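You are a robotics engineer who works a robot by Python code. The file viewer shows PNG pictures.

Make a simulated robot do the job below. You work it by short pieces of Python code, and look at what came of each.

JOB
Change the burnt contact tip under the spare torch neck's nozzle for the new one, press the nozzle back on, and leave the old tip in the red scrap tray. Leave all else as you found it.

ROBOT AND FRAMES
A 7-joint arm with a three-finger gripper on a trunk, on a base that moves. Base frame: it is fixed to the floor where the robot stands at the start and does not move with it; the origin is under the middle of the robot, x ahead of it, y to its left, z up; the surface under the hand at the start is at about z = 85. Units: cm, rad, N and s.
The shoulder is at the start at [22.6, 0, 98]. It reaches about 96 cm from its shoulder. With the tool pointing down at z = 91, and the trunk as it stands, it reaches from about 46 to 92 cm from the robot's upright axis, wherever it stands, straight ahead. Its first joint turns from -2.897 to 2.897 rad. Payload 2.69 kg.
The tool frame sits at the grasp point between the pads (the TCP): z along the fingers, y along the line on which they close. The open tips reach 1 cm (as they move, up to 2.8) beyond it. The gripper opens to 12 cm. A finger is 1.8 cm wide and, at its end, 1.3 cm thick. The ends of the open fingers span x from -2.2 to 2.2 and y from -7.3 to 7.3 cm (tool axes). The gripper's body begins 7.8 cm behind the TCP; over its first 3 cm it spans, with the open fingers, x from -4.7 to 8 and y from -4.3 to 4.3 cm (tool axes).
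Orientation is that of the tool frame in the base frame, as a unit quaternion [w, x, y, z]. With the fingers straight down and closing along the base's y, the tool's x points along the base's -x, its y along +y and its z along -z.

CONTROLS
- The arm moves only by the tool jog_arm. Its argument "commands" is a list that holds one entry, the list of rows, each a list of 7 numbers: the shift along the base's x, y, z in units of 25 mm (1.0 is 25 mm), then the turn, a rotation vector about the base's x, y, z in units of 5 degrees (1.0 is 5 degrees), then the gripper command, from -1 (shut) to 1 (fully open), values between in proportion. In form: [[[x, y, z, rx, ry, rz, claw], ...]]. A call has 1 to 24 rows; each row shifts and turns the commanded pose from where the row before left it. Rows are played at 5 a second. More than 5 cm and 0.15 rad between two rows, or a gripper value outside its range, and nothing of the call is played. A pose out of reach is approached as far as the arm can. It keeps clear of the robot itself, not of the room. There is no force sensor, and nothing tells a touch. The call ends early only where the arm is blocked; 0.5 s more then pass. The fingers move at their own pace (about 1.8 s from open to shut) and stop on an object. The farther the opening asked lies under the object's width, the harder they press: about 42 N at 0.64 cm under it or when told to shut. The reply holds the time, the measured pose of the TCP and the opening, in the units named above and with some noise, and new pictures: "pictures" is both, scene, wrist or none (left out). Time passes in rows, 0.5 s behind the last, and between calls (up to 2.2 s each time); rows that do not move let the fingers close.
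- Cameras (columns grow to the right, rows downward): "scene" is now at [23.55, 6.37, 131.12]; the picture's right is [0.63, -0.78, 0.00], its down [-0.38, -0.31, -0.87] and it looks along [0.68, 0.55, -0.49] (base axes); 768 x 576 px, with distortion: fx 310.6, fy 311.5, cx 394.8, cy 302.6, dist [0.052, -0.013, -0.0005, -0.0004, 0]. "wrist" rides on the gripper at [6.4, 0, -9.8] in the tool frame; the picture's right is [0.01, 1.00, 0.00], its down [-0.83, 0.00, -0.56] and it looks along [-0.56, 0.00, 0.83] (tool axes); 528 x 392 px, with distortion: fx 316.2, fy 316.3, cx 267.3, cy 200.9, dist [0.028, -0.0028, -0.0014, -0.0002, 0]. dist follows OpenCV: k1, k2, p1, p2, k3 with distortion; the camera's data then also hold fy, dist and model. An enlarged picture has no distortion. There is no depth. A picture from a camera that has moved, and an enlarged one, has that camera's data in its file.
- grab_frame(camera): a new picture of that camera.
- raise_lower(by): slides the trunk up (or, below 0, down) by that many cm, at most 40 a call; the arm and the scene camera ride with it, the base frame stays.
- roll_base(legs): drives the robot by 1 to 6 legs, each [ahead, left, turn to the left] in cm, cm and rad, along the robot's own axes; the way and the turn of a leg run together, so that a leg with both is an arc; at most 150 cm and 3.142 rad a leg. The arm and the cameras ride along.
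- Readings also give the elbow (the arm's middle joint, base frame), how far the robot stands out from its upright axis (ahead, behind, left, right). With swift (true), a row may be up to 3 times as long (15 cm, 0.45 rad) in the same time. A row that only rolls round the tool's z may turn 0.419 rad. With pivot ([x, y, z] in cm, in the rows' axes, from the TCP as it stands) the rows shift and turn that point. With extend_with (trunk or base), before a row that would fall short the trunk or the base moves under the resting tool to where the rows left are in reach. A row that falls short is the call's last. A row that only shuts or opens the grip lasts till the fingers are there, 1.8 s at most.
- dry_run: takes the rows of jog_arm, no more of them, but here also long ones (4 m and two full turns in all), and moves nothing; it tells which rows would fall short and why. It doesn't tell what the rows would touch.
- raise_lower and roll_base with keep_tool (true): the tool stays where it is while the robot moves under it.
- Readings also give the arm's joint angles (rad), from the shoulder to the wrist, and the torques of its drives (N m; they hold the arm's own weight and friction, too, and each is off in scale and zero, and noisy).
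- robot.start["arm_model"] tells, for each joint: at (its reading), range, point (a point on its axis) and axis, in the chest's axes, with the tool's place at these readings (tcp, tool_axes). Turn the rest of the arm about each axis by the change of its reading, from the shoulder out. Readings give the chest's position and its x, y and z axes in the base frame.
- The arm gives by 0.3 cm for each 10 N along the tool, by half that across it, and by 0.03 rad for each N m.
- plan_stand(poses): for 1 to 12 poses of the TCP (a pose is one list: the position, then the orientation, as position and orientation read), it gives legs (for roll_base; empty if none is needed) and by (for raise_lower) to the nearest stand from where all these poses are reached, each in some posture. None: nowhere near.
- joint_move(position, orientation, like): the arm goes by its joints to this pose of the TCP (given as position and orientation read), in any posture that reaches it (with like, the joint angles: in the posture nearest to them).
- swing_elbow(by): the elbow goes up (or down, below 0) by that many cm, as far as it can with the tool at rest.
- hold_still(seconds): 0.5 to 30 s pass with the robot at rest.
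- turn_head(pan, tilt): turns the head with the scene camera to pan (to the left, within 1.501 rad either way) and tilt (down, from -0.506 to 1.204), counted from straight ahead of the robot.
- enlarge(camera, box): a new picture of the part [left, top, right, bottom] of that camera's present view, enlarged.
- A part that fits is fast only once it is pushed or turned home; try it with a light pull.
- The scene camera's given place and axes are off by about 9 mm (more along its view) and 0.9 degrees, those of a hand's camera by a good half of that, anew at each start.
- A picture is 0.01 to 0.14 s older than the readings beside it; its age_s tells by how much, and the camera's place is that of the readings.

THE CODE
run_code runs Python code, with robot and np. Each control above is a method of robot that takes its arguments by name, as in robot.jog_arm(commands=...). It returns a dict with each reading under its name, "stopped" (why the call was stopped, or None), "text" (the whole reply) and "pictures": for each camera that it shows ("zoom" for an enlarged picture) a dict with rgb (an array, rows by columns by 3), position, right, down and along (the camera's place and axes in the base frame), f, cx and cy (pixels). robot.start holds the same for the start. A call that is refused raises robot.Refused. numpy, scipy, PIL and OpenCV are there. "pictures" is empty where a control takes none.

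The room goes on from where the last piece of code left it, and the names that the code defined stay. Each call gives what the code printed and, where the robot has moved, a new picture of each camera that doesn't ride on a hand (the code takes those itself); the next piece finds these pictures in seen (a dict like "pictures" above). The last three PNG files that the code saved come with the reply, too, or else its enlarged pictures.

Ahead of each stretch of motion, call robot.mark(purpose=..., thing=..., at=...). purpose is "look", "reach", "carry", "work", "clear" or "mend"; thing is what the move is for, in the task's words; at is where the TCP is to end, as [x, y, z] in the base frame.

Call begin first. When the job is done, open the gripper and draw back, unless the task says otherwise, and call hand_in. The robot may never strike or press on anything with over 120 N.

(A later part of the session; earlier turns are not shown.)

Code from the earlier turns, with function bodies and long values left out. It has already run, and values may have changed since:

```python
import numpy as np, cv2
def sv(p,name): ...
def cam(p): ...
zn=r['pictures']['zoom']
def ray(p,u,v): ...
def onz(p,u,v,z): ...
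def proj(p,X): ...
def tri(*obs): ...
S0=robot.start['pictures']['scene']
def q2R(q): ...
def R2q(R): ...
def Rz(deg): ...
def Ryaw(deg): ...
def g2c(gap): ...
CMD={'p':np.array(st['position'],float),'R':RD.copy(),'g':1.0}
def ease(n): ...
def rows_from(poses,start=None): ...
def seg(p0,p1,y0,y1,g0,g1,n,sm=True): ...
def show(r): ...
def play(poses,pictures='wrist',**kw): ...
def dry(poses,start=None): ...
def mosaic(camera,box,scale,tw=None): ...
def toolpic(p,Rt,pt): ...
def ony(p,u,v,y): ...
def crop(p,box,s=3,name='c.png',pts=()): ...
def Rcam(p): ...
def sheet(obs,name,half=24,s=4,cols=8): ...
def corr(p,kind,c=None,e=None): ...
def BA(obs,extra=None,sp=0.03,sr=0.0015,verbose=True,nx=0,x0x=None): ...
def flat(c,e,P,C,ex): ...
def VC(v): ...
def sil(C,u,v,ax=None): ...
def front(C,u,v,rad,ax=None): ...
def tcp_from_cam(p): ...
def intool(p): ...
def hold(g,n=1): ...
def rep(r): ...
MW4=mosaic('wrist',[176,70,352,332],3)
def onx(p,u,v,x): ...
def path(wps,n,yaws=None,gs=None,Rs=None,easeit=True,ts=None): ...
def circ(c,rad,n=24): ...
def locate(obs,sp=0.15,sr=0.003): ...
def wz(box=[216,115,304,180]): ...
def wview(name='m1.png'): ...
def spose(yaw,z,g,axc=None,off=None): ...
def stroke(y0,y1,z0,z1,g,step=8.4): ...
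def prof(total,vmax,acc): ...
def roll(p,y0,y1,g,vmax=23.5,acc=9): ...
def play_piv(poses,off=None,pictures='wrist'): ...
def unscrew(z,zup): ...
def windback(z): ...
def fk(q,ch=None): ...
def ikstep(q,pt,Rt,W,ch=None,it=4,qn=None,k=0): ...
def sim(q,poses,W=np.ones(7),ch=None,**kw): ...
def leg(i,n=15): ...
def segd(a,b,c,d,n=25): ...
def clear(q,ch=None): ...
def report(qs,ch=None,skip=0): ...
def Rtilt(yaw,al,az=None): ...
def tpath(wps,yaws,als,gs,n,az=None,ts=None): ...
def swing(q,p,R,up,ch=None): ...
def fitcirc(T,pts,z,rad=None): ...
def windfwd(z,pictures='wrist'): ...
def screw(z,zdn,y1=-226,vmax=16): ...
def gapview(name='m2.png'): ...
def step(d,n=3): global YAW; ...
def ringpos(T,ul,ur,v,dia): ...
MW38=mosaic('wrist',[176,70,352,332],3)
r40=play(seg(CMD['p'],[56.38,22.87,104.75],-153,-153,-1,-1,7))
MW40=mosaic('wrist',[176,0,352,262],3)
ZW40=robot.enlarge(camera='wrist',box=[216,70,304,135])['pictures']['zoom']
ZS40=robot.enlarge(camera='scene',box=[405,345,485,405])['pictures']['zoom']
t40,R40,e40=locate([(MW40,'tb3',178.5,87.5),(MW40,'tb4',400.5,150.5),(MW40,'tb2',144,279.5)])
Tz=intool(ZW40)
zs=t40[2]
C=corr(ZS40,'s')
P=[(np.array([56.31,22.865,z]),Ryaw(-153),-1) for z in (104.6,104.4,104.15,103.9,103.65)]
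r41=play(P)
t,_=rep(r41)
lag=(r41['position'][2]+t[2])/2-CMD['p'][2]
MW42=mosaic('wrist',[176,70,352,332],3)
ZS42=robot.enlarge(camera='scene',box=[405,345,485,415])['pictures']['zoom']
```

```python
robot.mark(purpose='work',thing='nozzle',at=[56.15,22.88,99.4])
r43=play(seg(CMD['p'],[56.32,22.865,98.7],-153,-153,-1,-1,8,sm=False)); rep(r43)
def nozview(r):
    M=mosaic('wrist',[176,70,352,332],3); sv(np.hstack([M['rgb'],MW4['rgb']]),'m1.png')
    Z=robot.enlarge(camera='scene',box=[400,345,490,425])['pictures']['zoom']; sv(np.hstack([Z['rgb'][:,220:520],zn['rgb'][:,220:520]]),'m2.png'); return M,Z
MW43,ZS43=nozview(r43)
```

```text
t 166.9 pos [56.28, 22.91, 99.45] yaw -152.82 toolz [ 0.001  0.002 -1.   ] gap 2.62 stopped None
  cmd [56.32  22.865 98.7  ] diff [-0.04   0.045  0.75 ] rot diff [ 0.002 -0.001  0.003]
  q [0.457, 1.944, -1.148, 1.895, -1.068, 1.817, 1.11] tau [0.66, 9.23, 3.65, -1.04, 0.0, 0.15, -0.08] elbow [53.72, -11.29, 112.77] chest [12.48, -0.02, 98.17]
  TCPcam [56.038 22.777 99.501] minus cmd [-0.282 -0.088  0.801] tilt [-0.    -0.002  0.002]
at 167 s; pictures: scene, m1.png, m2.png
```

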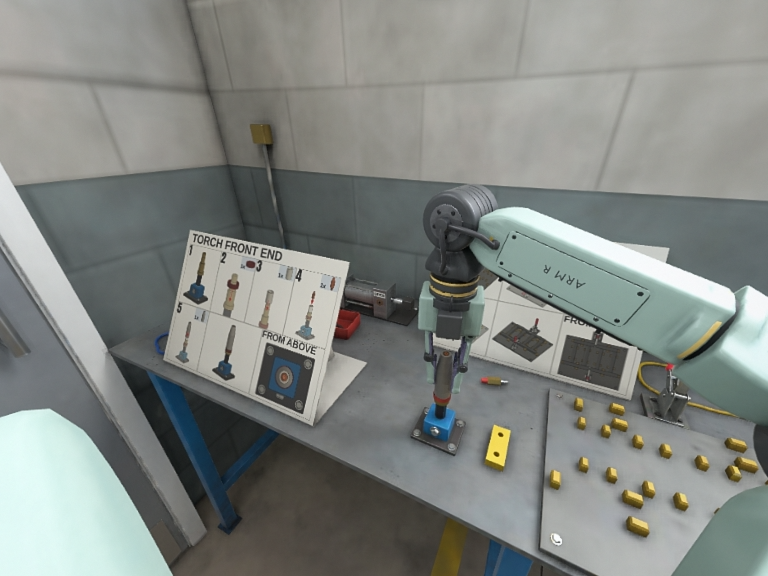

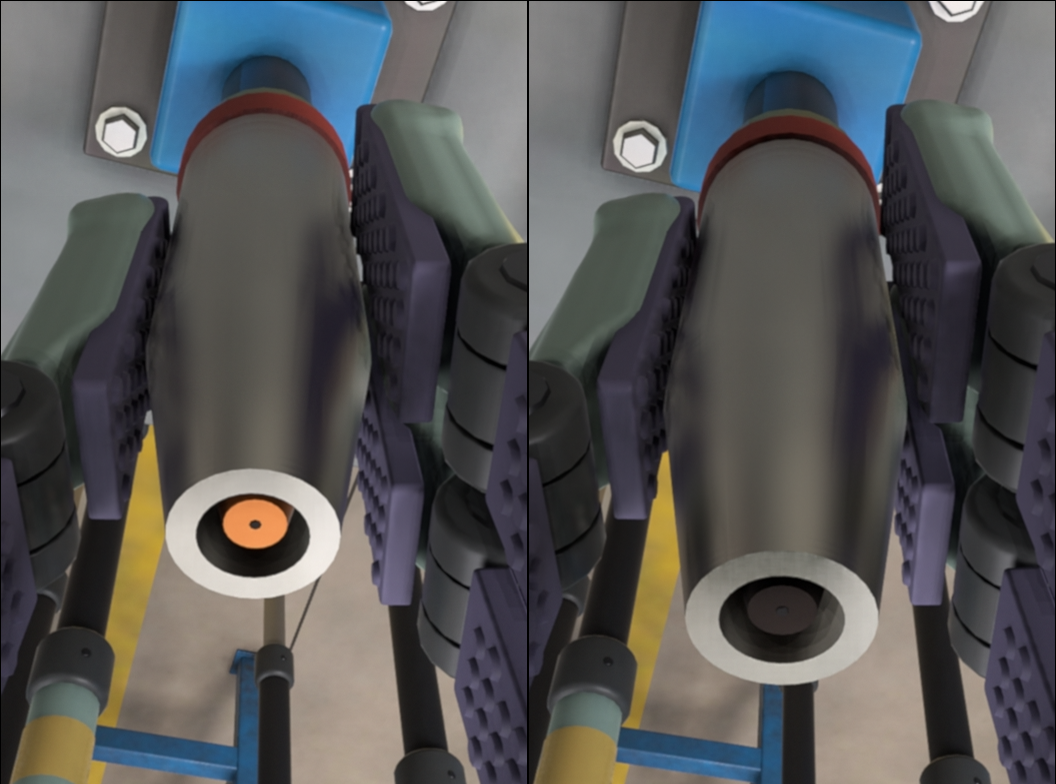

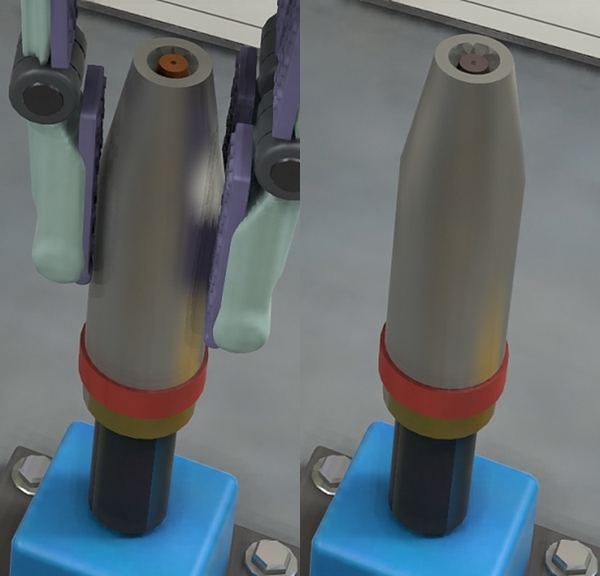

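```python
r44=play(seg(CMD['p'],[56.32,22.865,99.9],-153,-153,-1,-1,5,sm=False)); rep(r44)
MW44,ZS44=nozview(r44)
```

```text
t 168.3 pos [56.22, 22.84, 99.54] yaw -152.82 toolz [-0.004 -0.001 -1.   ] gap 2.62 stopped None
  cmd [56.32  22.865 99.9  ] diff [-0.1   -0.025 -0.36 ] rot diff [-0.001  0.004  0.003]
  q [0.457, 1.948, -1.147, 1.89, -1.059, 1.82, 1.108] tau [0.63, 15.29, 12.06, -5.44, -0.21, 0.21, -0.03] elbow [53.62, -11.86, 112.37] chest [12.74, -0.0, 97.95]
  TCPcam [56.056 22.832 99.55 ] minus cmd [-0.264 -0.033 -0.35 ] tilt [-0.003  0.006  0.003]
at 168 s; pictures: scene, m1.png, m2.png
```

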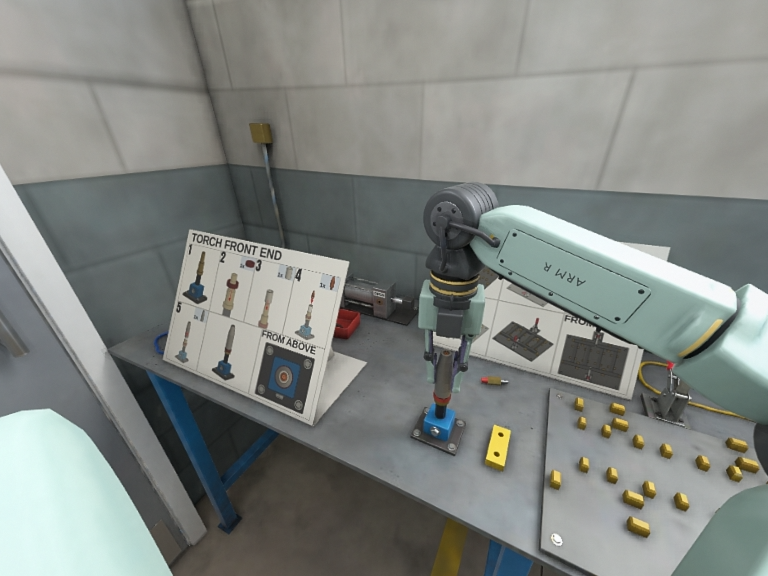

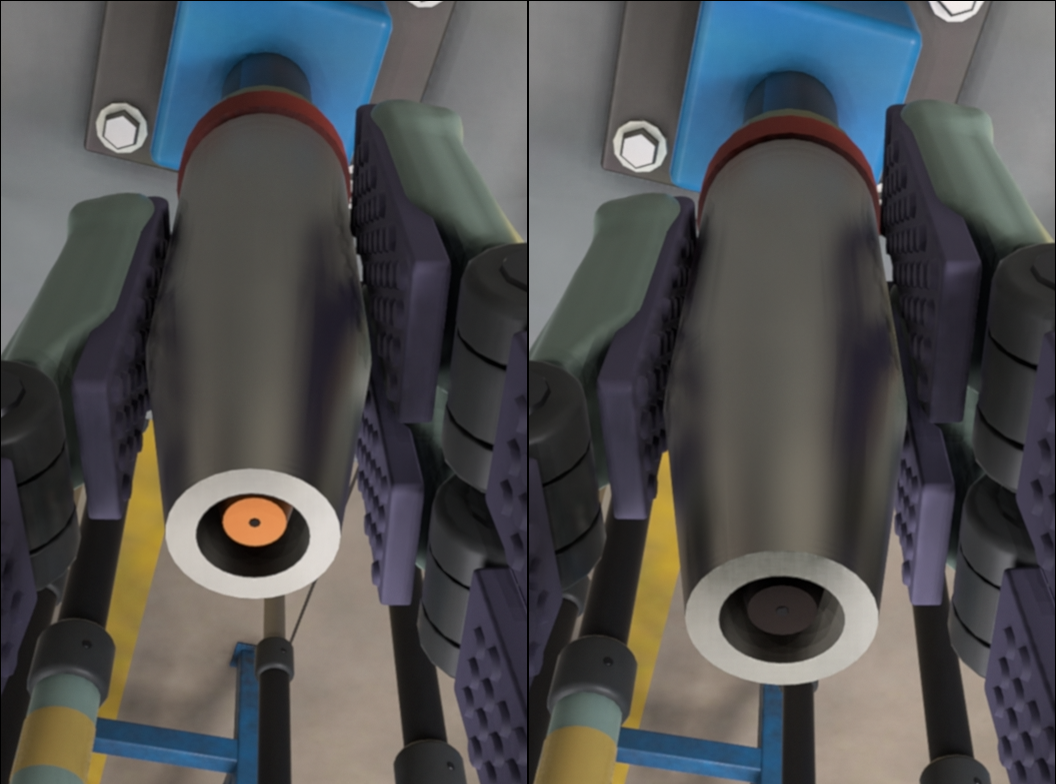

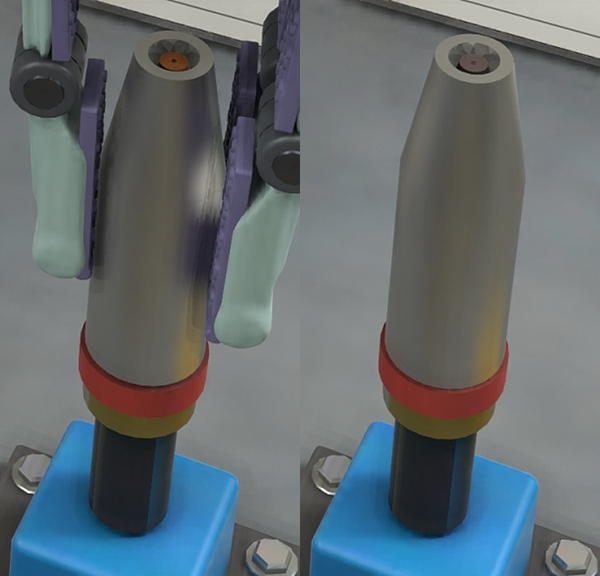

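```python
robot.mark(purpose='clear',thing='nozzle',at=[52.5,12,109])
pc=CMD['p'].copy(); g=g2c(4.6)
P=[(np.array([pc[0],pc[1],z]),Ryaw(-153),-1) for z in (99.5,99.15,99.15)]+[(np.array([pc[0],pc[1],99.15]),Ryaw(-153),g)]
P+=path([P[-1][0],[56.3,22.8,105.5],[55.2,19.5,108.6],[52.5,12,109]],14,[-153]*4,[g,g2c(5.5),g2c(8),1.0])
d=robot.dry_run(commands=[rows_from(P)]); print(d['text'])
r45=play(P); rep(r45)
Z=robot.enlarge(camera='scene',box=[400,345,490,425])['pictures']['zoom']; sv(np.hstack([Z['rgb'][:,220:520],zn['rgb'][:,220:520]]),'m2.png')
F=robot.enlarge(camera='scene',box=[290,270,560,480])['pictures']['zoom']; sv(F,'m1.png')
Sx=robot.grab_frame(camera='scene')['pictures']['scene']
sv(np.abs(Sx['rgb'].astype(int)-S0['rgb'].astype(int)).clip(0,85).astype(np.uint8)*3,'m3.png')
C=corr(Z,'s'); print(cam(Z))
```

```text
every row is in reach
t 172.6 pos [52.43, 11.97, 109.11] yaw -152.82 toolz [-0.001 -0.002 -1.   ] gap 12.02 stopped None
  cmd [ 52.5  12.  109. ] diff [-0.07 -0.03  0.11] rot diff [-0.002  0.001  0.003]
  q [0.737, 2.004, -0.848, 1.911, -0.848, 2.011, 1.038] tau [0.0, 11.28, 6.73, -4.42, -0.03, 0.18, 0.03] elbow [47.97, -19.43, 115.07] chest [12.69, -0.03, 98.0]
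  TCPcam [ 52.188  12.047 109.123] minus cmd [-0.312  0.047  0.123] tilt [-0.001  0.003  0.003]
{'position': array([ 23.53,   6.36, 131.13]), 'right': array([ 0.625, -0.78 ,  0.   ]), 'down': array([-0.382, -0.306, -0.872]), 'along': array([ 0.681,  0.545, -0.489]), 'f': 2260.4, 'cx': 20.5, 'cy': -306.3, 'age_s': 0.055}
at 173 s; pictures: scene, m2.png, m1.png, m3.png
```

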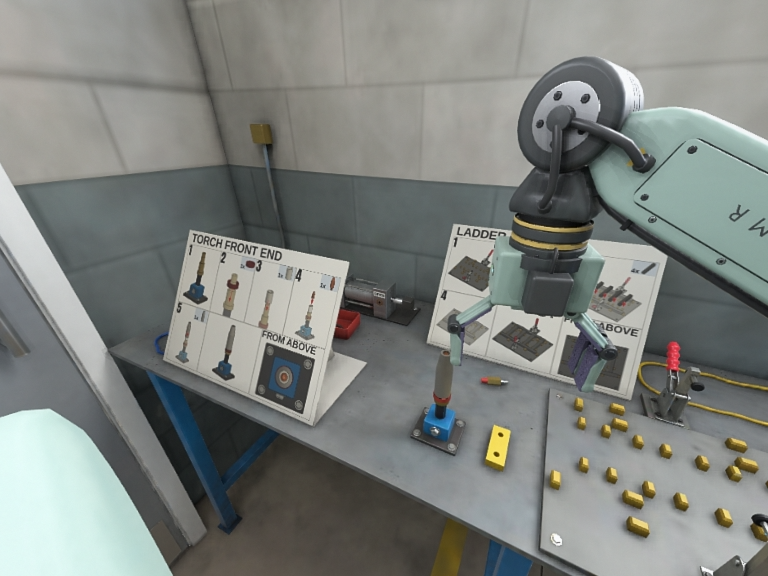

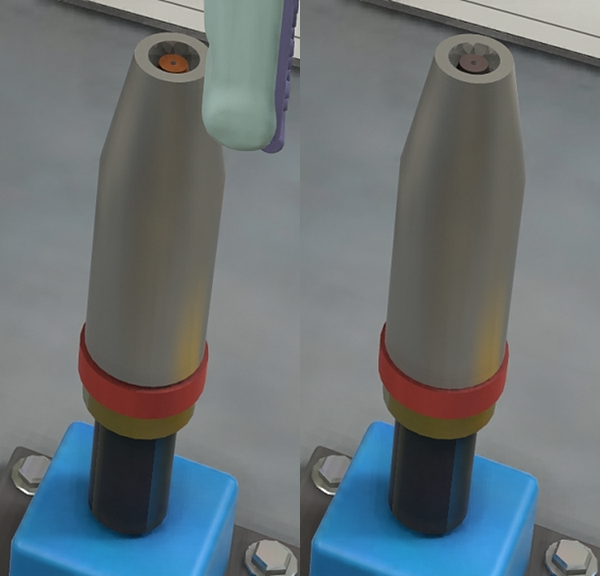

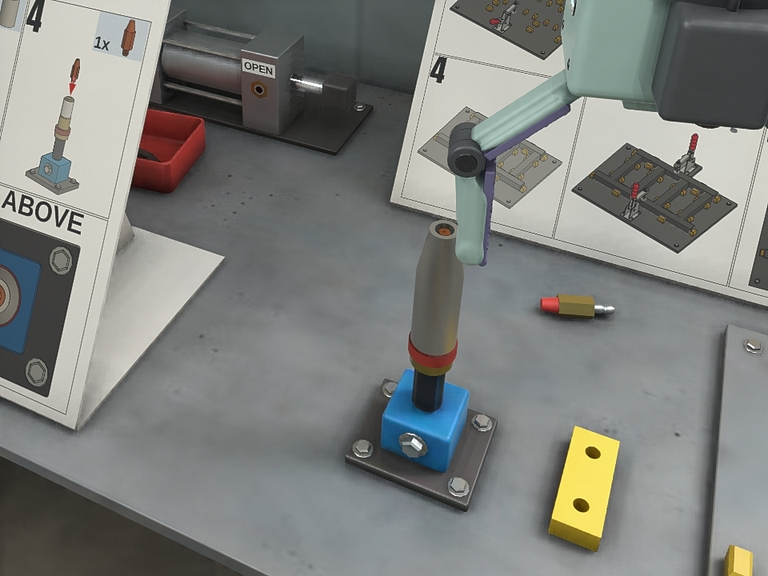

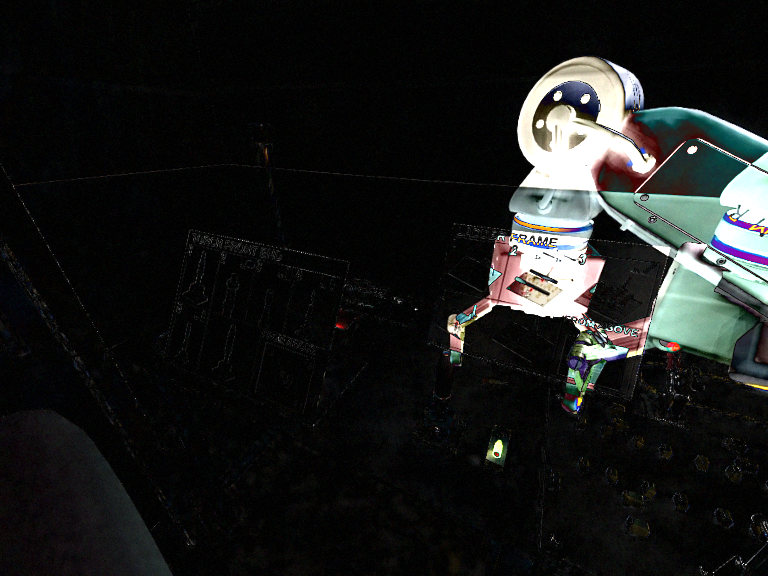

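```python
def shift(a,b,box):
    l,t,r_,bb=box
    ga=cv2.cvtColor(a,cv2.COLOR_RGB2GRAY).astype(np.float32);gb=cv2.cvtColor(b,cv2.COLOR_RGB2GRAY).astype(np.float32)
    res=cv2.matchTemplate(gb[t-8:bb+8,l-8:r_+8],ga[t:bb,l:r_],cv2.TM_CCOEFF_NORMED)
    y,x=np.unravel_index(res.argmax(),res.shape)
    def sub(m,c,p): return 0.5*(m-p)/(m-2*c+p)
    return np.array([x-8+sub(res[y,x-1],res[y,x],res[y,x+1]),y-8+sub(res[y-1,x],res[y,x],res[y+1,x])]).round(2),round(float(res.max()),2)
for nm,im in (('pressed',ZS43),('pulled',ZS44),('final',Z)):
    print(nm,'block',shift(zn['rgb'],im['rgb'],(280,480,470,560)),'ring',shift(zn['rgb'],im['rgb'],(296,400,420,445)),'top',shift(zn['rgb'],im['rgb'],(350,25,400,48)),'toprim',shift(zn['rgb'],im['rgb'],(350,72,415,92)),'bottom',shift(zn['rgb'],im['rgb'],(335,372,400,394)))
print('px per cm',np.linalg.norm(proj(C,[56.15,22.88,102.5])-proj(C,[56.15,22.88,101.5])),np.linalg.norm(proj(C,[55,22.2,95])-proj(C,[55,22.2,94])))
ims=[cv2.resize(im['rgb'][330:440,290:440],None,fx=3,fy=3,interpolation=cv2.INTER_CUBIC) for im in (zn,ZS43,Z)]
ims2=[cv2.resize(im['rgb'][10:120,320:470],None,fx=3,fy=3,interpolation=cv2.INTER_CUBIC) for im in (zn,ZS43,Z)]
sv(np.vstack([np.hstack(ims2),np.hstack(ims)]),'m1.png')
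```

```text
pressed block (array([-0.26, -0.27]), 1.0) ring (array([-0.16, -0.32]), 1.0) top (array([1.92, 2.22]), 0.78) toprim (array([-1.67,  3.91]), 0.84) bottom (array([-0.24,  1.14]), 0.95)
pulled block (array([ 0.24, -0.86]), 1.0) ring (array([ 0.11, -1.07]), 1.0) top (array([-3.51, -3.07]), 0.85) toprim (array([-0.41, -2.99]), 0.8) bottom (array([ 0.47, -2.84]), 0.93)
final block (array([-0.24,  0.18]), 1.0) ring (array([-0.28,  0.14]), 0.99) top (array([-3.62, -1.09]), 0.87) toprim (array([-0.48, -1.04]), 0.97) bottom (array([ 0.33, -2.15]), 0.91)
px per cm 37.9170464767553 32.91978970329368
at 173 s; pictures: m1.png
```

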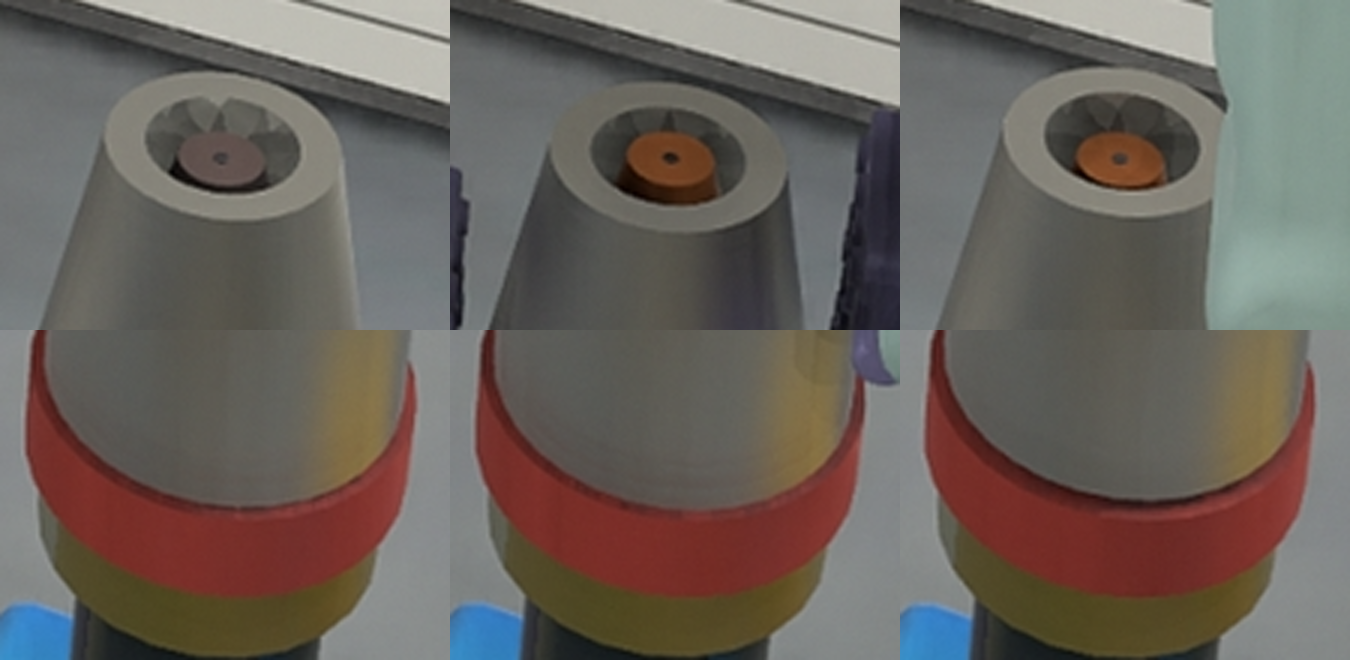

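```python
robot.mark(purpose='mend',thing='nozzle',at=[56.15,22.88,99.4])
P=path([CMD['p'],[55.2,19.5,108.6],[56.3,22.8,105.8],[56.33,22.865,99.45]],16,[-153]*4,[1.0,g2c(7),g2c(5),g2c(3.8)])
r46=play(P); rep(r46)
M=mosaic('wrist',[176,70,352,332],3); sv(np.hstack([M['rgb'],MW44['rgb']]),'m1.png')
```

```text
t 176.2 pos [56.25, 22.88, 99.6] yaw -153.04 toolz [-0.001  0.006 -1.   ] gap 3.8 stopped None
  cmd [56.33  22.865 99.45 ] diff [-0.08   0.015  0.15 ] rot diff [ 0.006  0.001 -0.001]
  q [0.478, 1.984, -1.166, 1.895, -1.037, 1.78, 1.089] tau [0.12, 12.35, 8.59, -3.99, -0.06, 0.05, -0.03] elbow [52.64, -12.09, 113.56] chest [12.7, -0.02, 97.98]
  TCPcam [56.013 22.797 99.714] minus cmd [-0.317 -0.068  0.264] tilt [0.004 0.003 0.002]
at 176 s; pictures: scene, m1.png
```

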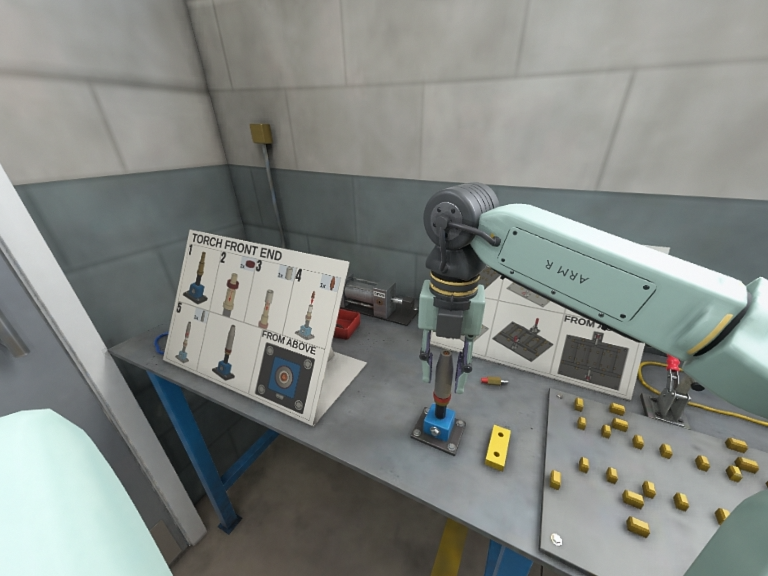

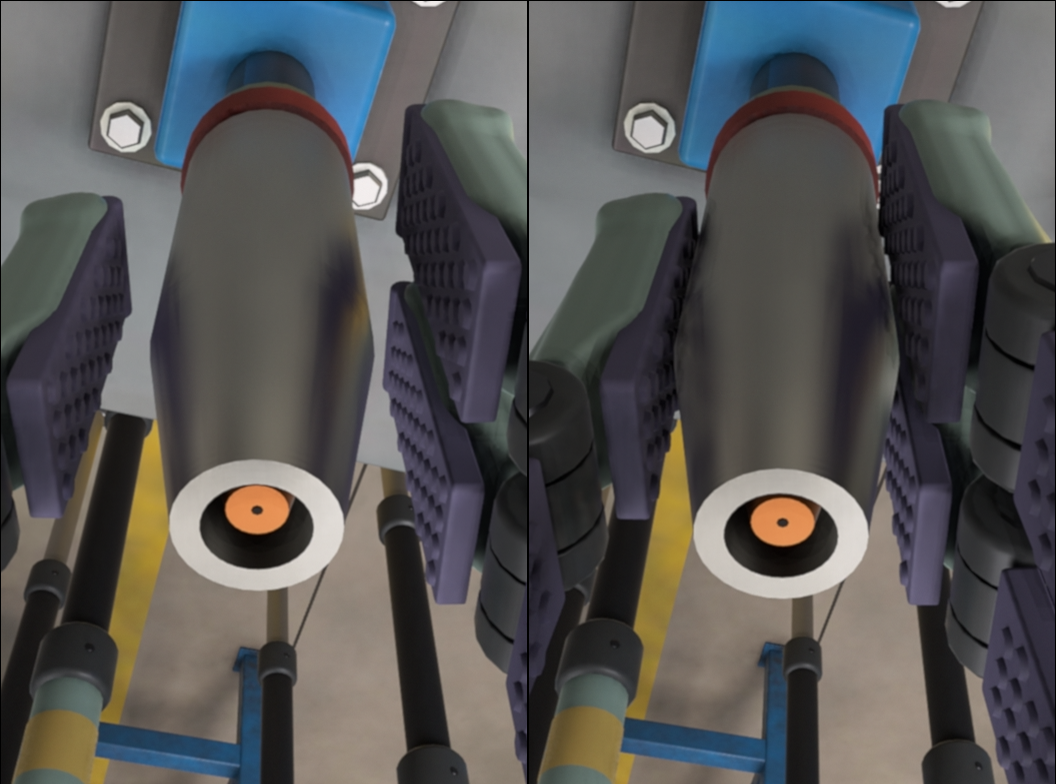

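```python
P=hold(-1,1)+[(np.array([56.34,22.86,z]),Ryaw(-153),-1) for z in (99.15,98.85,98.55,98.3,98.1,98.1)]
r47=play(P); rep(r47)
MW47,ZS47=nozview(r47)
def force(r,r0):
    t,R,ps,ax=fk(r['joint angles']); J=np.vstack([np.cross(ax,t-ps).T/100,ax.T])
    return np.linalg.lstsq(J[:3].T,np.array(r['joint torques'])-np.array(r0['joint torques']),rcond=None)[0]
print('force now',force(r47,r46),'first press',force(r43,r46),'pull',force(r44,r46))
im=ZS47
print('block',shift(zn['rgb'],im['rgb'],(280,480,470,560)),'toprim',shift(zn['rgb'],im['rgb'],(350,72,415,92)),'bottom',shift(zn['rgb'],im['rgb'],(335,372,400,394)))
```

```text
t 178.4 pos [56.12, 22.79, 99.42] yaw -152.93 toolz [ 0.004  0.007 -1.   ] gap 2.56 stopped None
  cmd [56.34 22.86 98.1 ] diff [-0.22 -0.07  1.32] rot diff [ 0.007 -0.004  0.001]
  q [0.478, 1.983, -1.171, 1.899, -1.044, 1.775, 1.089] tau [-0.44, 7.74, 0.27, 1.32, 0.56, -0.09, -0.03] elbow [53.03, -11.95, 113.79] chest [12.37, -0.03, 97.98]
  TCPcam [56.078 22.73  99.379] minus cmd [-0.262 -0.13   1.279] tilt [ 0.006 -0.002  0.004]
force now [ -2.829  -0.043 -25.755] first press [ -0.83   -1.54  -15.167] pull [-0.29  -1.566 11.688]
block (array([-0.45, -0.11]), 1.0) toprim (array([-4.18,  4.25]), 0.84) bottom (array([-0.43,  1.81]), 0.94)
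at 178 s; pictures: scene, m1.png, m2.png
```

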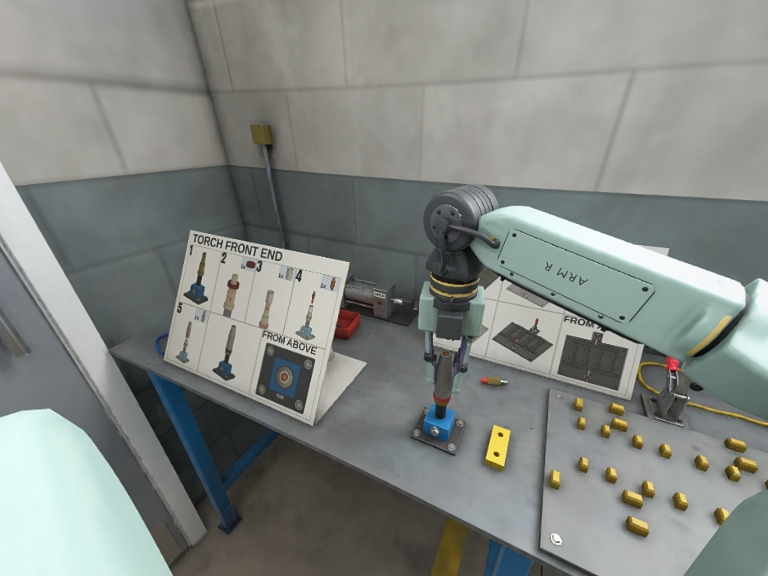

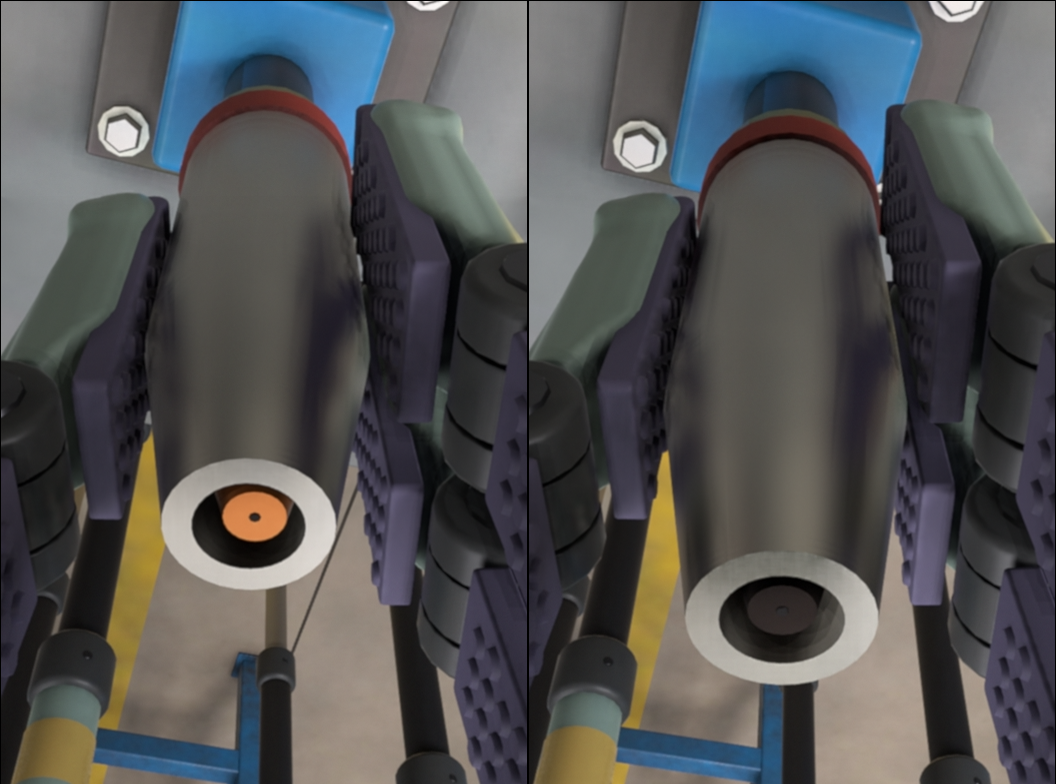

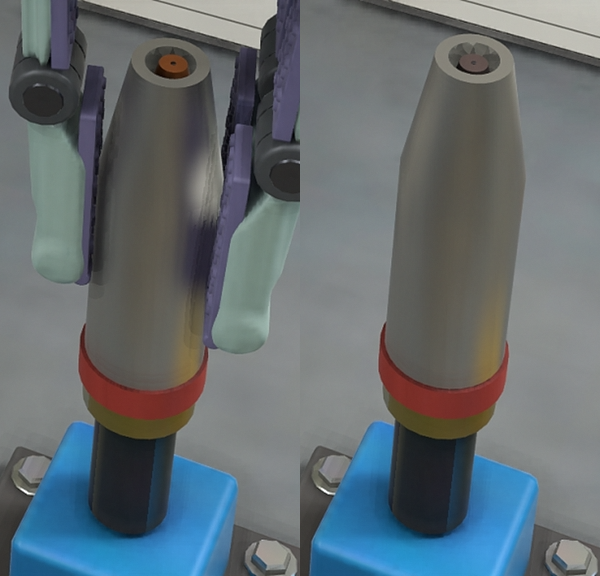

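```python
robot.mark(purpose='clear',thing='nozzle',at=[52,9,109])
pc=CMD['p'].copy(); g=g2c(4.6)
P=[(np.array([pc[0],pc[1],z]),Ryaw(-153),-1) for z in (98.5,98.9,98.9)]+[(np.array([pc[0],pc[1],98.9]),Ryaw(-153),g)]
P+=path([P[-1][0],[56.3,22.8,105.5],[55.2,19.5,108.6],[52,9,109]],15,[-153]*4,[g,g2c(5.5),g2c(8),1.0])
d=robot.dry_run(commands=[rows_from(P)]); print(d['text'])
r48=play(P); rep(r48)
Z2=robot.enlarge(camera='scene',box=[400,345,490,425])['pictures']['zoom']
im=Z2
print('block',shift(zn['rgb'],im['rgb'],(280,480,470,560)),'toprim',shift(zn['rgb'],im['rgb'],(350,72,415,92)),'bottom',shift(zn['rgb'],im['rgb'],(335,372,400,394)))
ims=[cv2.resize(im['rgb'][330:440,290:440],None,fx=3,fy=3,interpolation=cv2.INTER_CUBIC) for im in (zn,Z,Z2)]
ims2=[cv2.resize(im['rgb'][10:120,320:470],None,fx=3,fy=3,interpolation=cv2.INTER_CUBIC) for im in (zn,Z,Z2)]
sv(np.vstack([np.hstack(ims2),np.hstack(ims)]),'m2.png')
F=robot.enlarge(camera='scene',box=[290,270,560,480])['pictures']['zoom']; sv(F,'m1.png')
```

```text
every row is in reach
t 183.1 pos [51.8, 8.89, 109.08] yaw -152.93 toolz [-0.     0.002 -1.   ] gap 11.99 stopped None
  cmd [ 52.   9. 109.] diff [-0.2  -0.11  0.08] rot diff [0.002 0.    0.001]
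  q [0.843, 1.993, -0.812, 1.95, -0.822, 2.016, 0.983] tau [-0.21, 11.48, 6.5, -4.96, -0.04, 0.08, -0.06] elbow [45.85, -22.13, 114.44] chest [12.5, 0.01, 97.89]
  TCPcam [ 51.694   8.836 109.087] minus cmd [-0.306 -0.164  0.087] tilt [0.001 0.002 0.004]
block (array([ 0.07, -2.54]), 1.0) toprim (array([-2.08, -1.29]), 0.97) bottom (array([-0.66, -1.85]), 0.89)
at 183 s; pictures: scene, m2.png, m1.png
```

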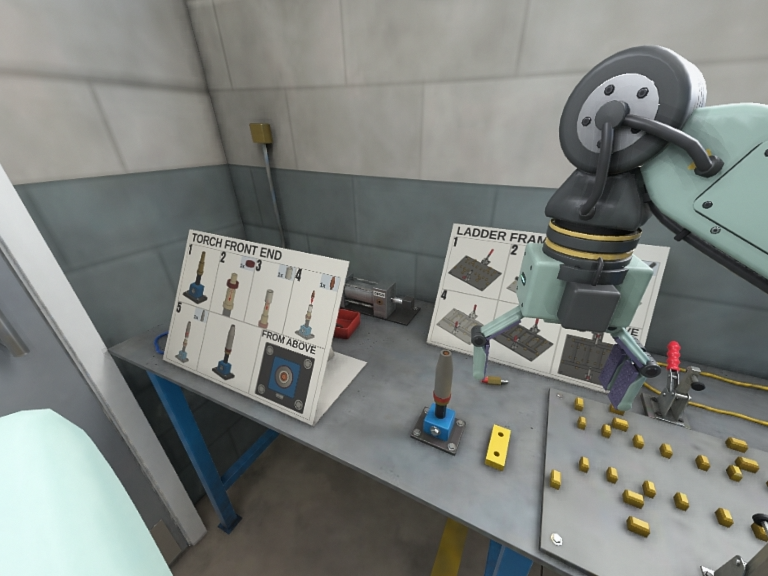

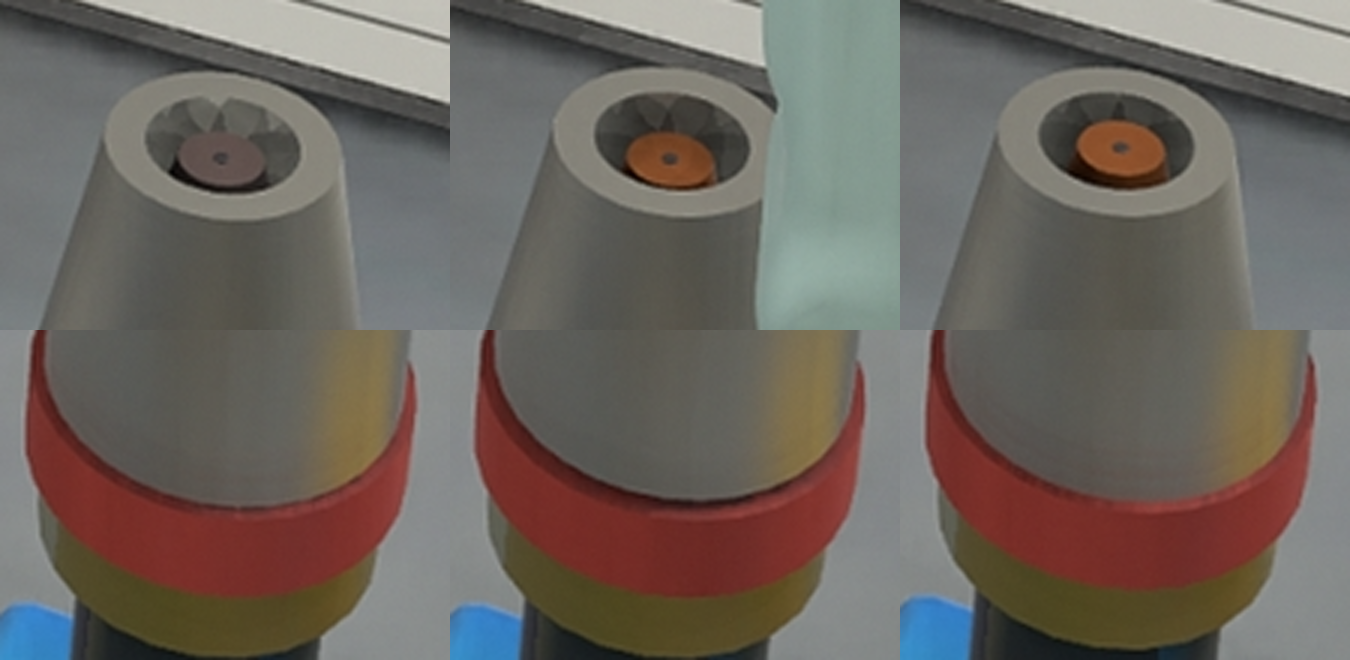

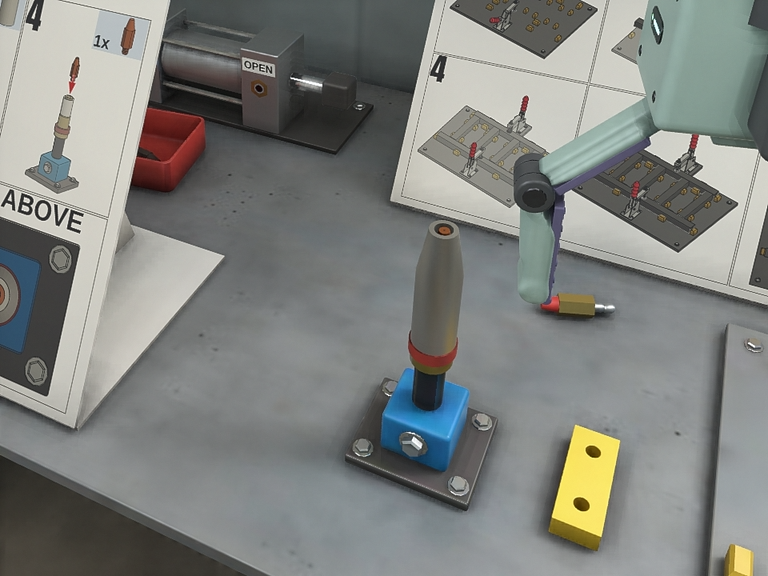

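Request:
hand_in()

```text
Handed in.
```

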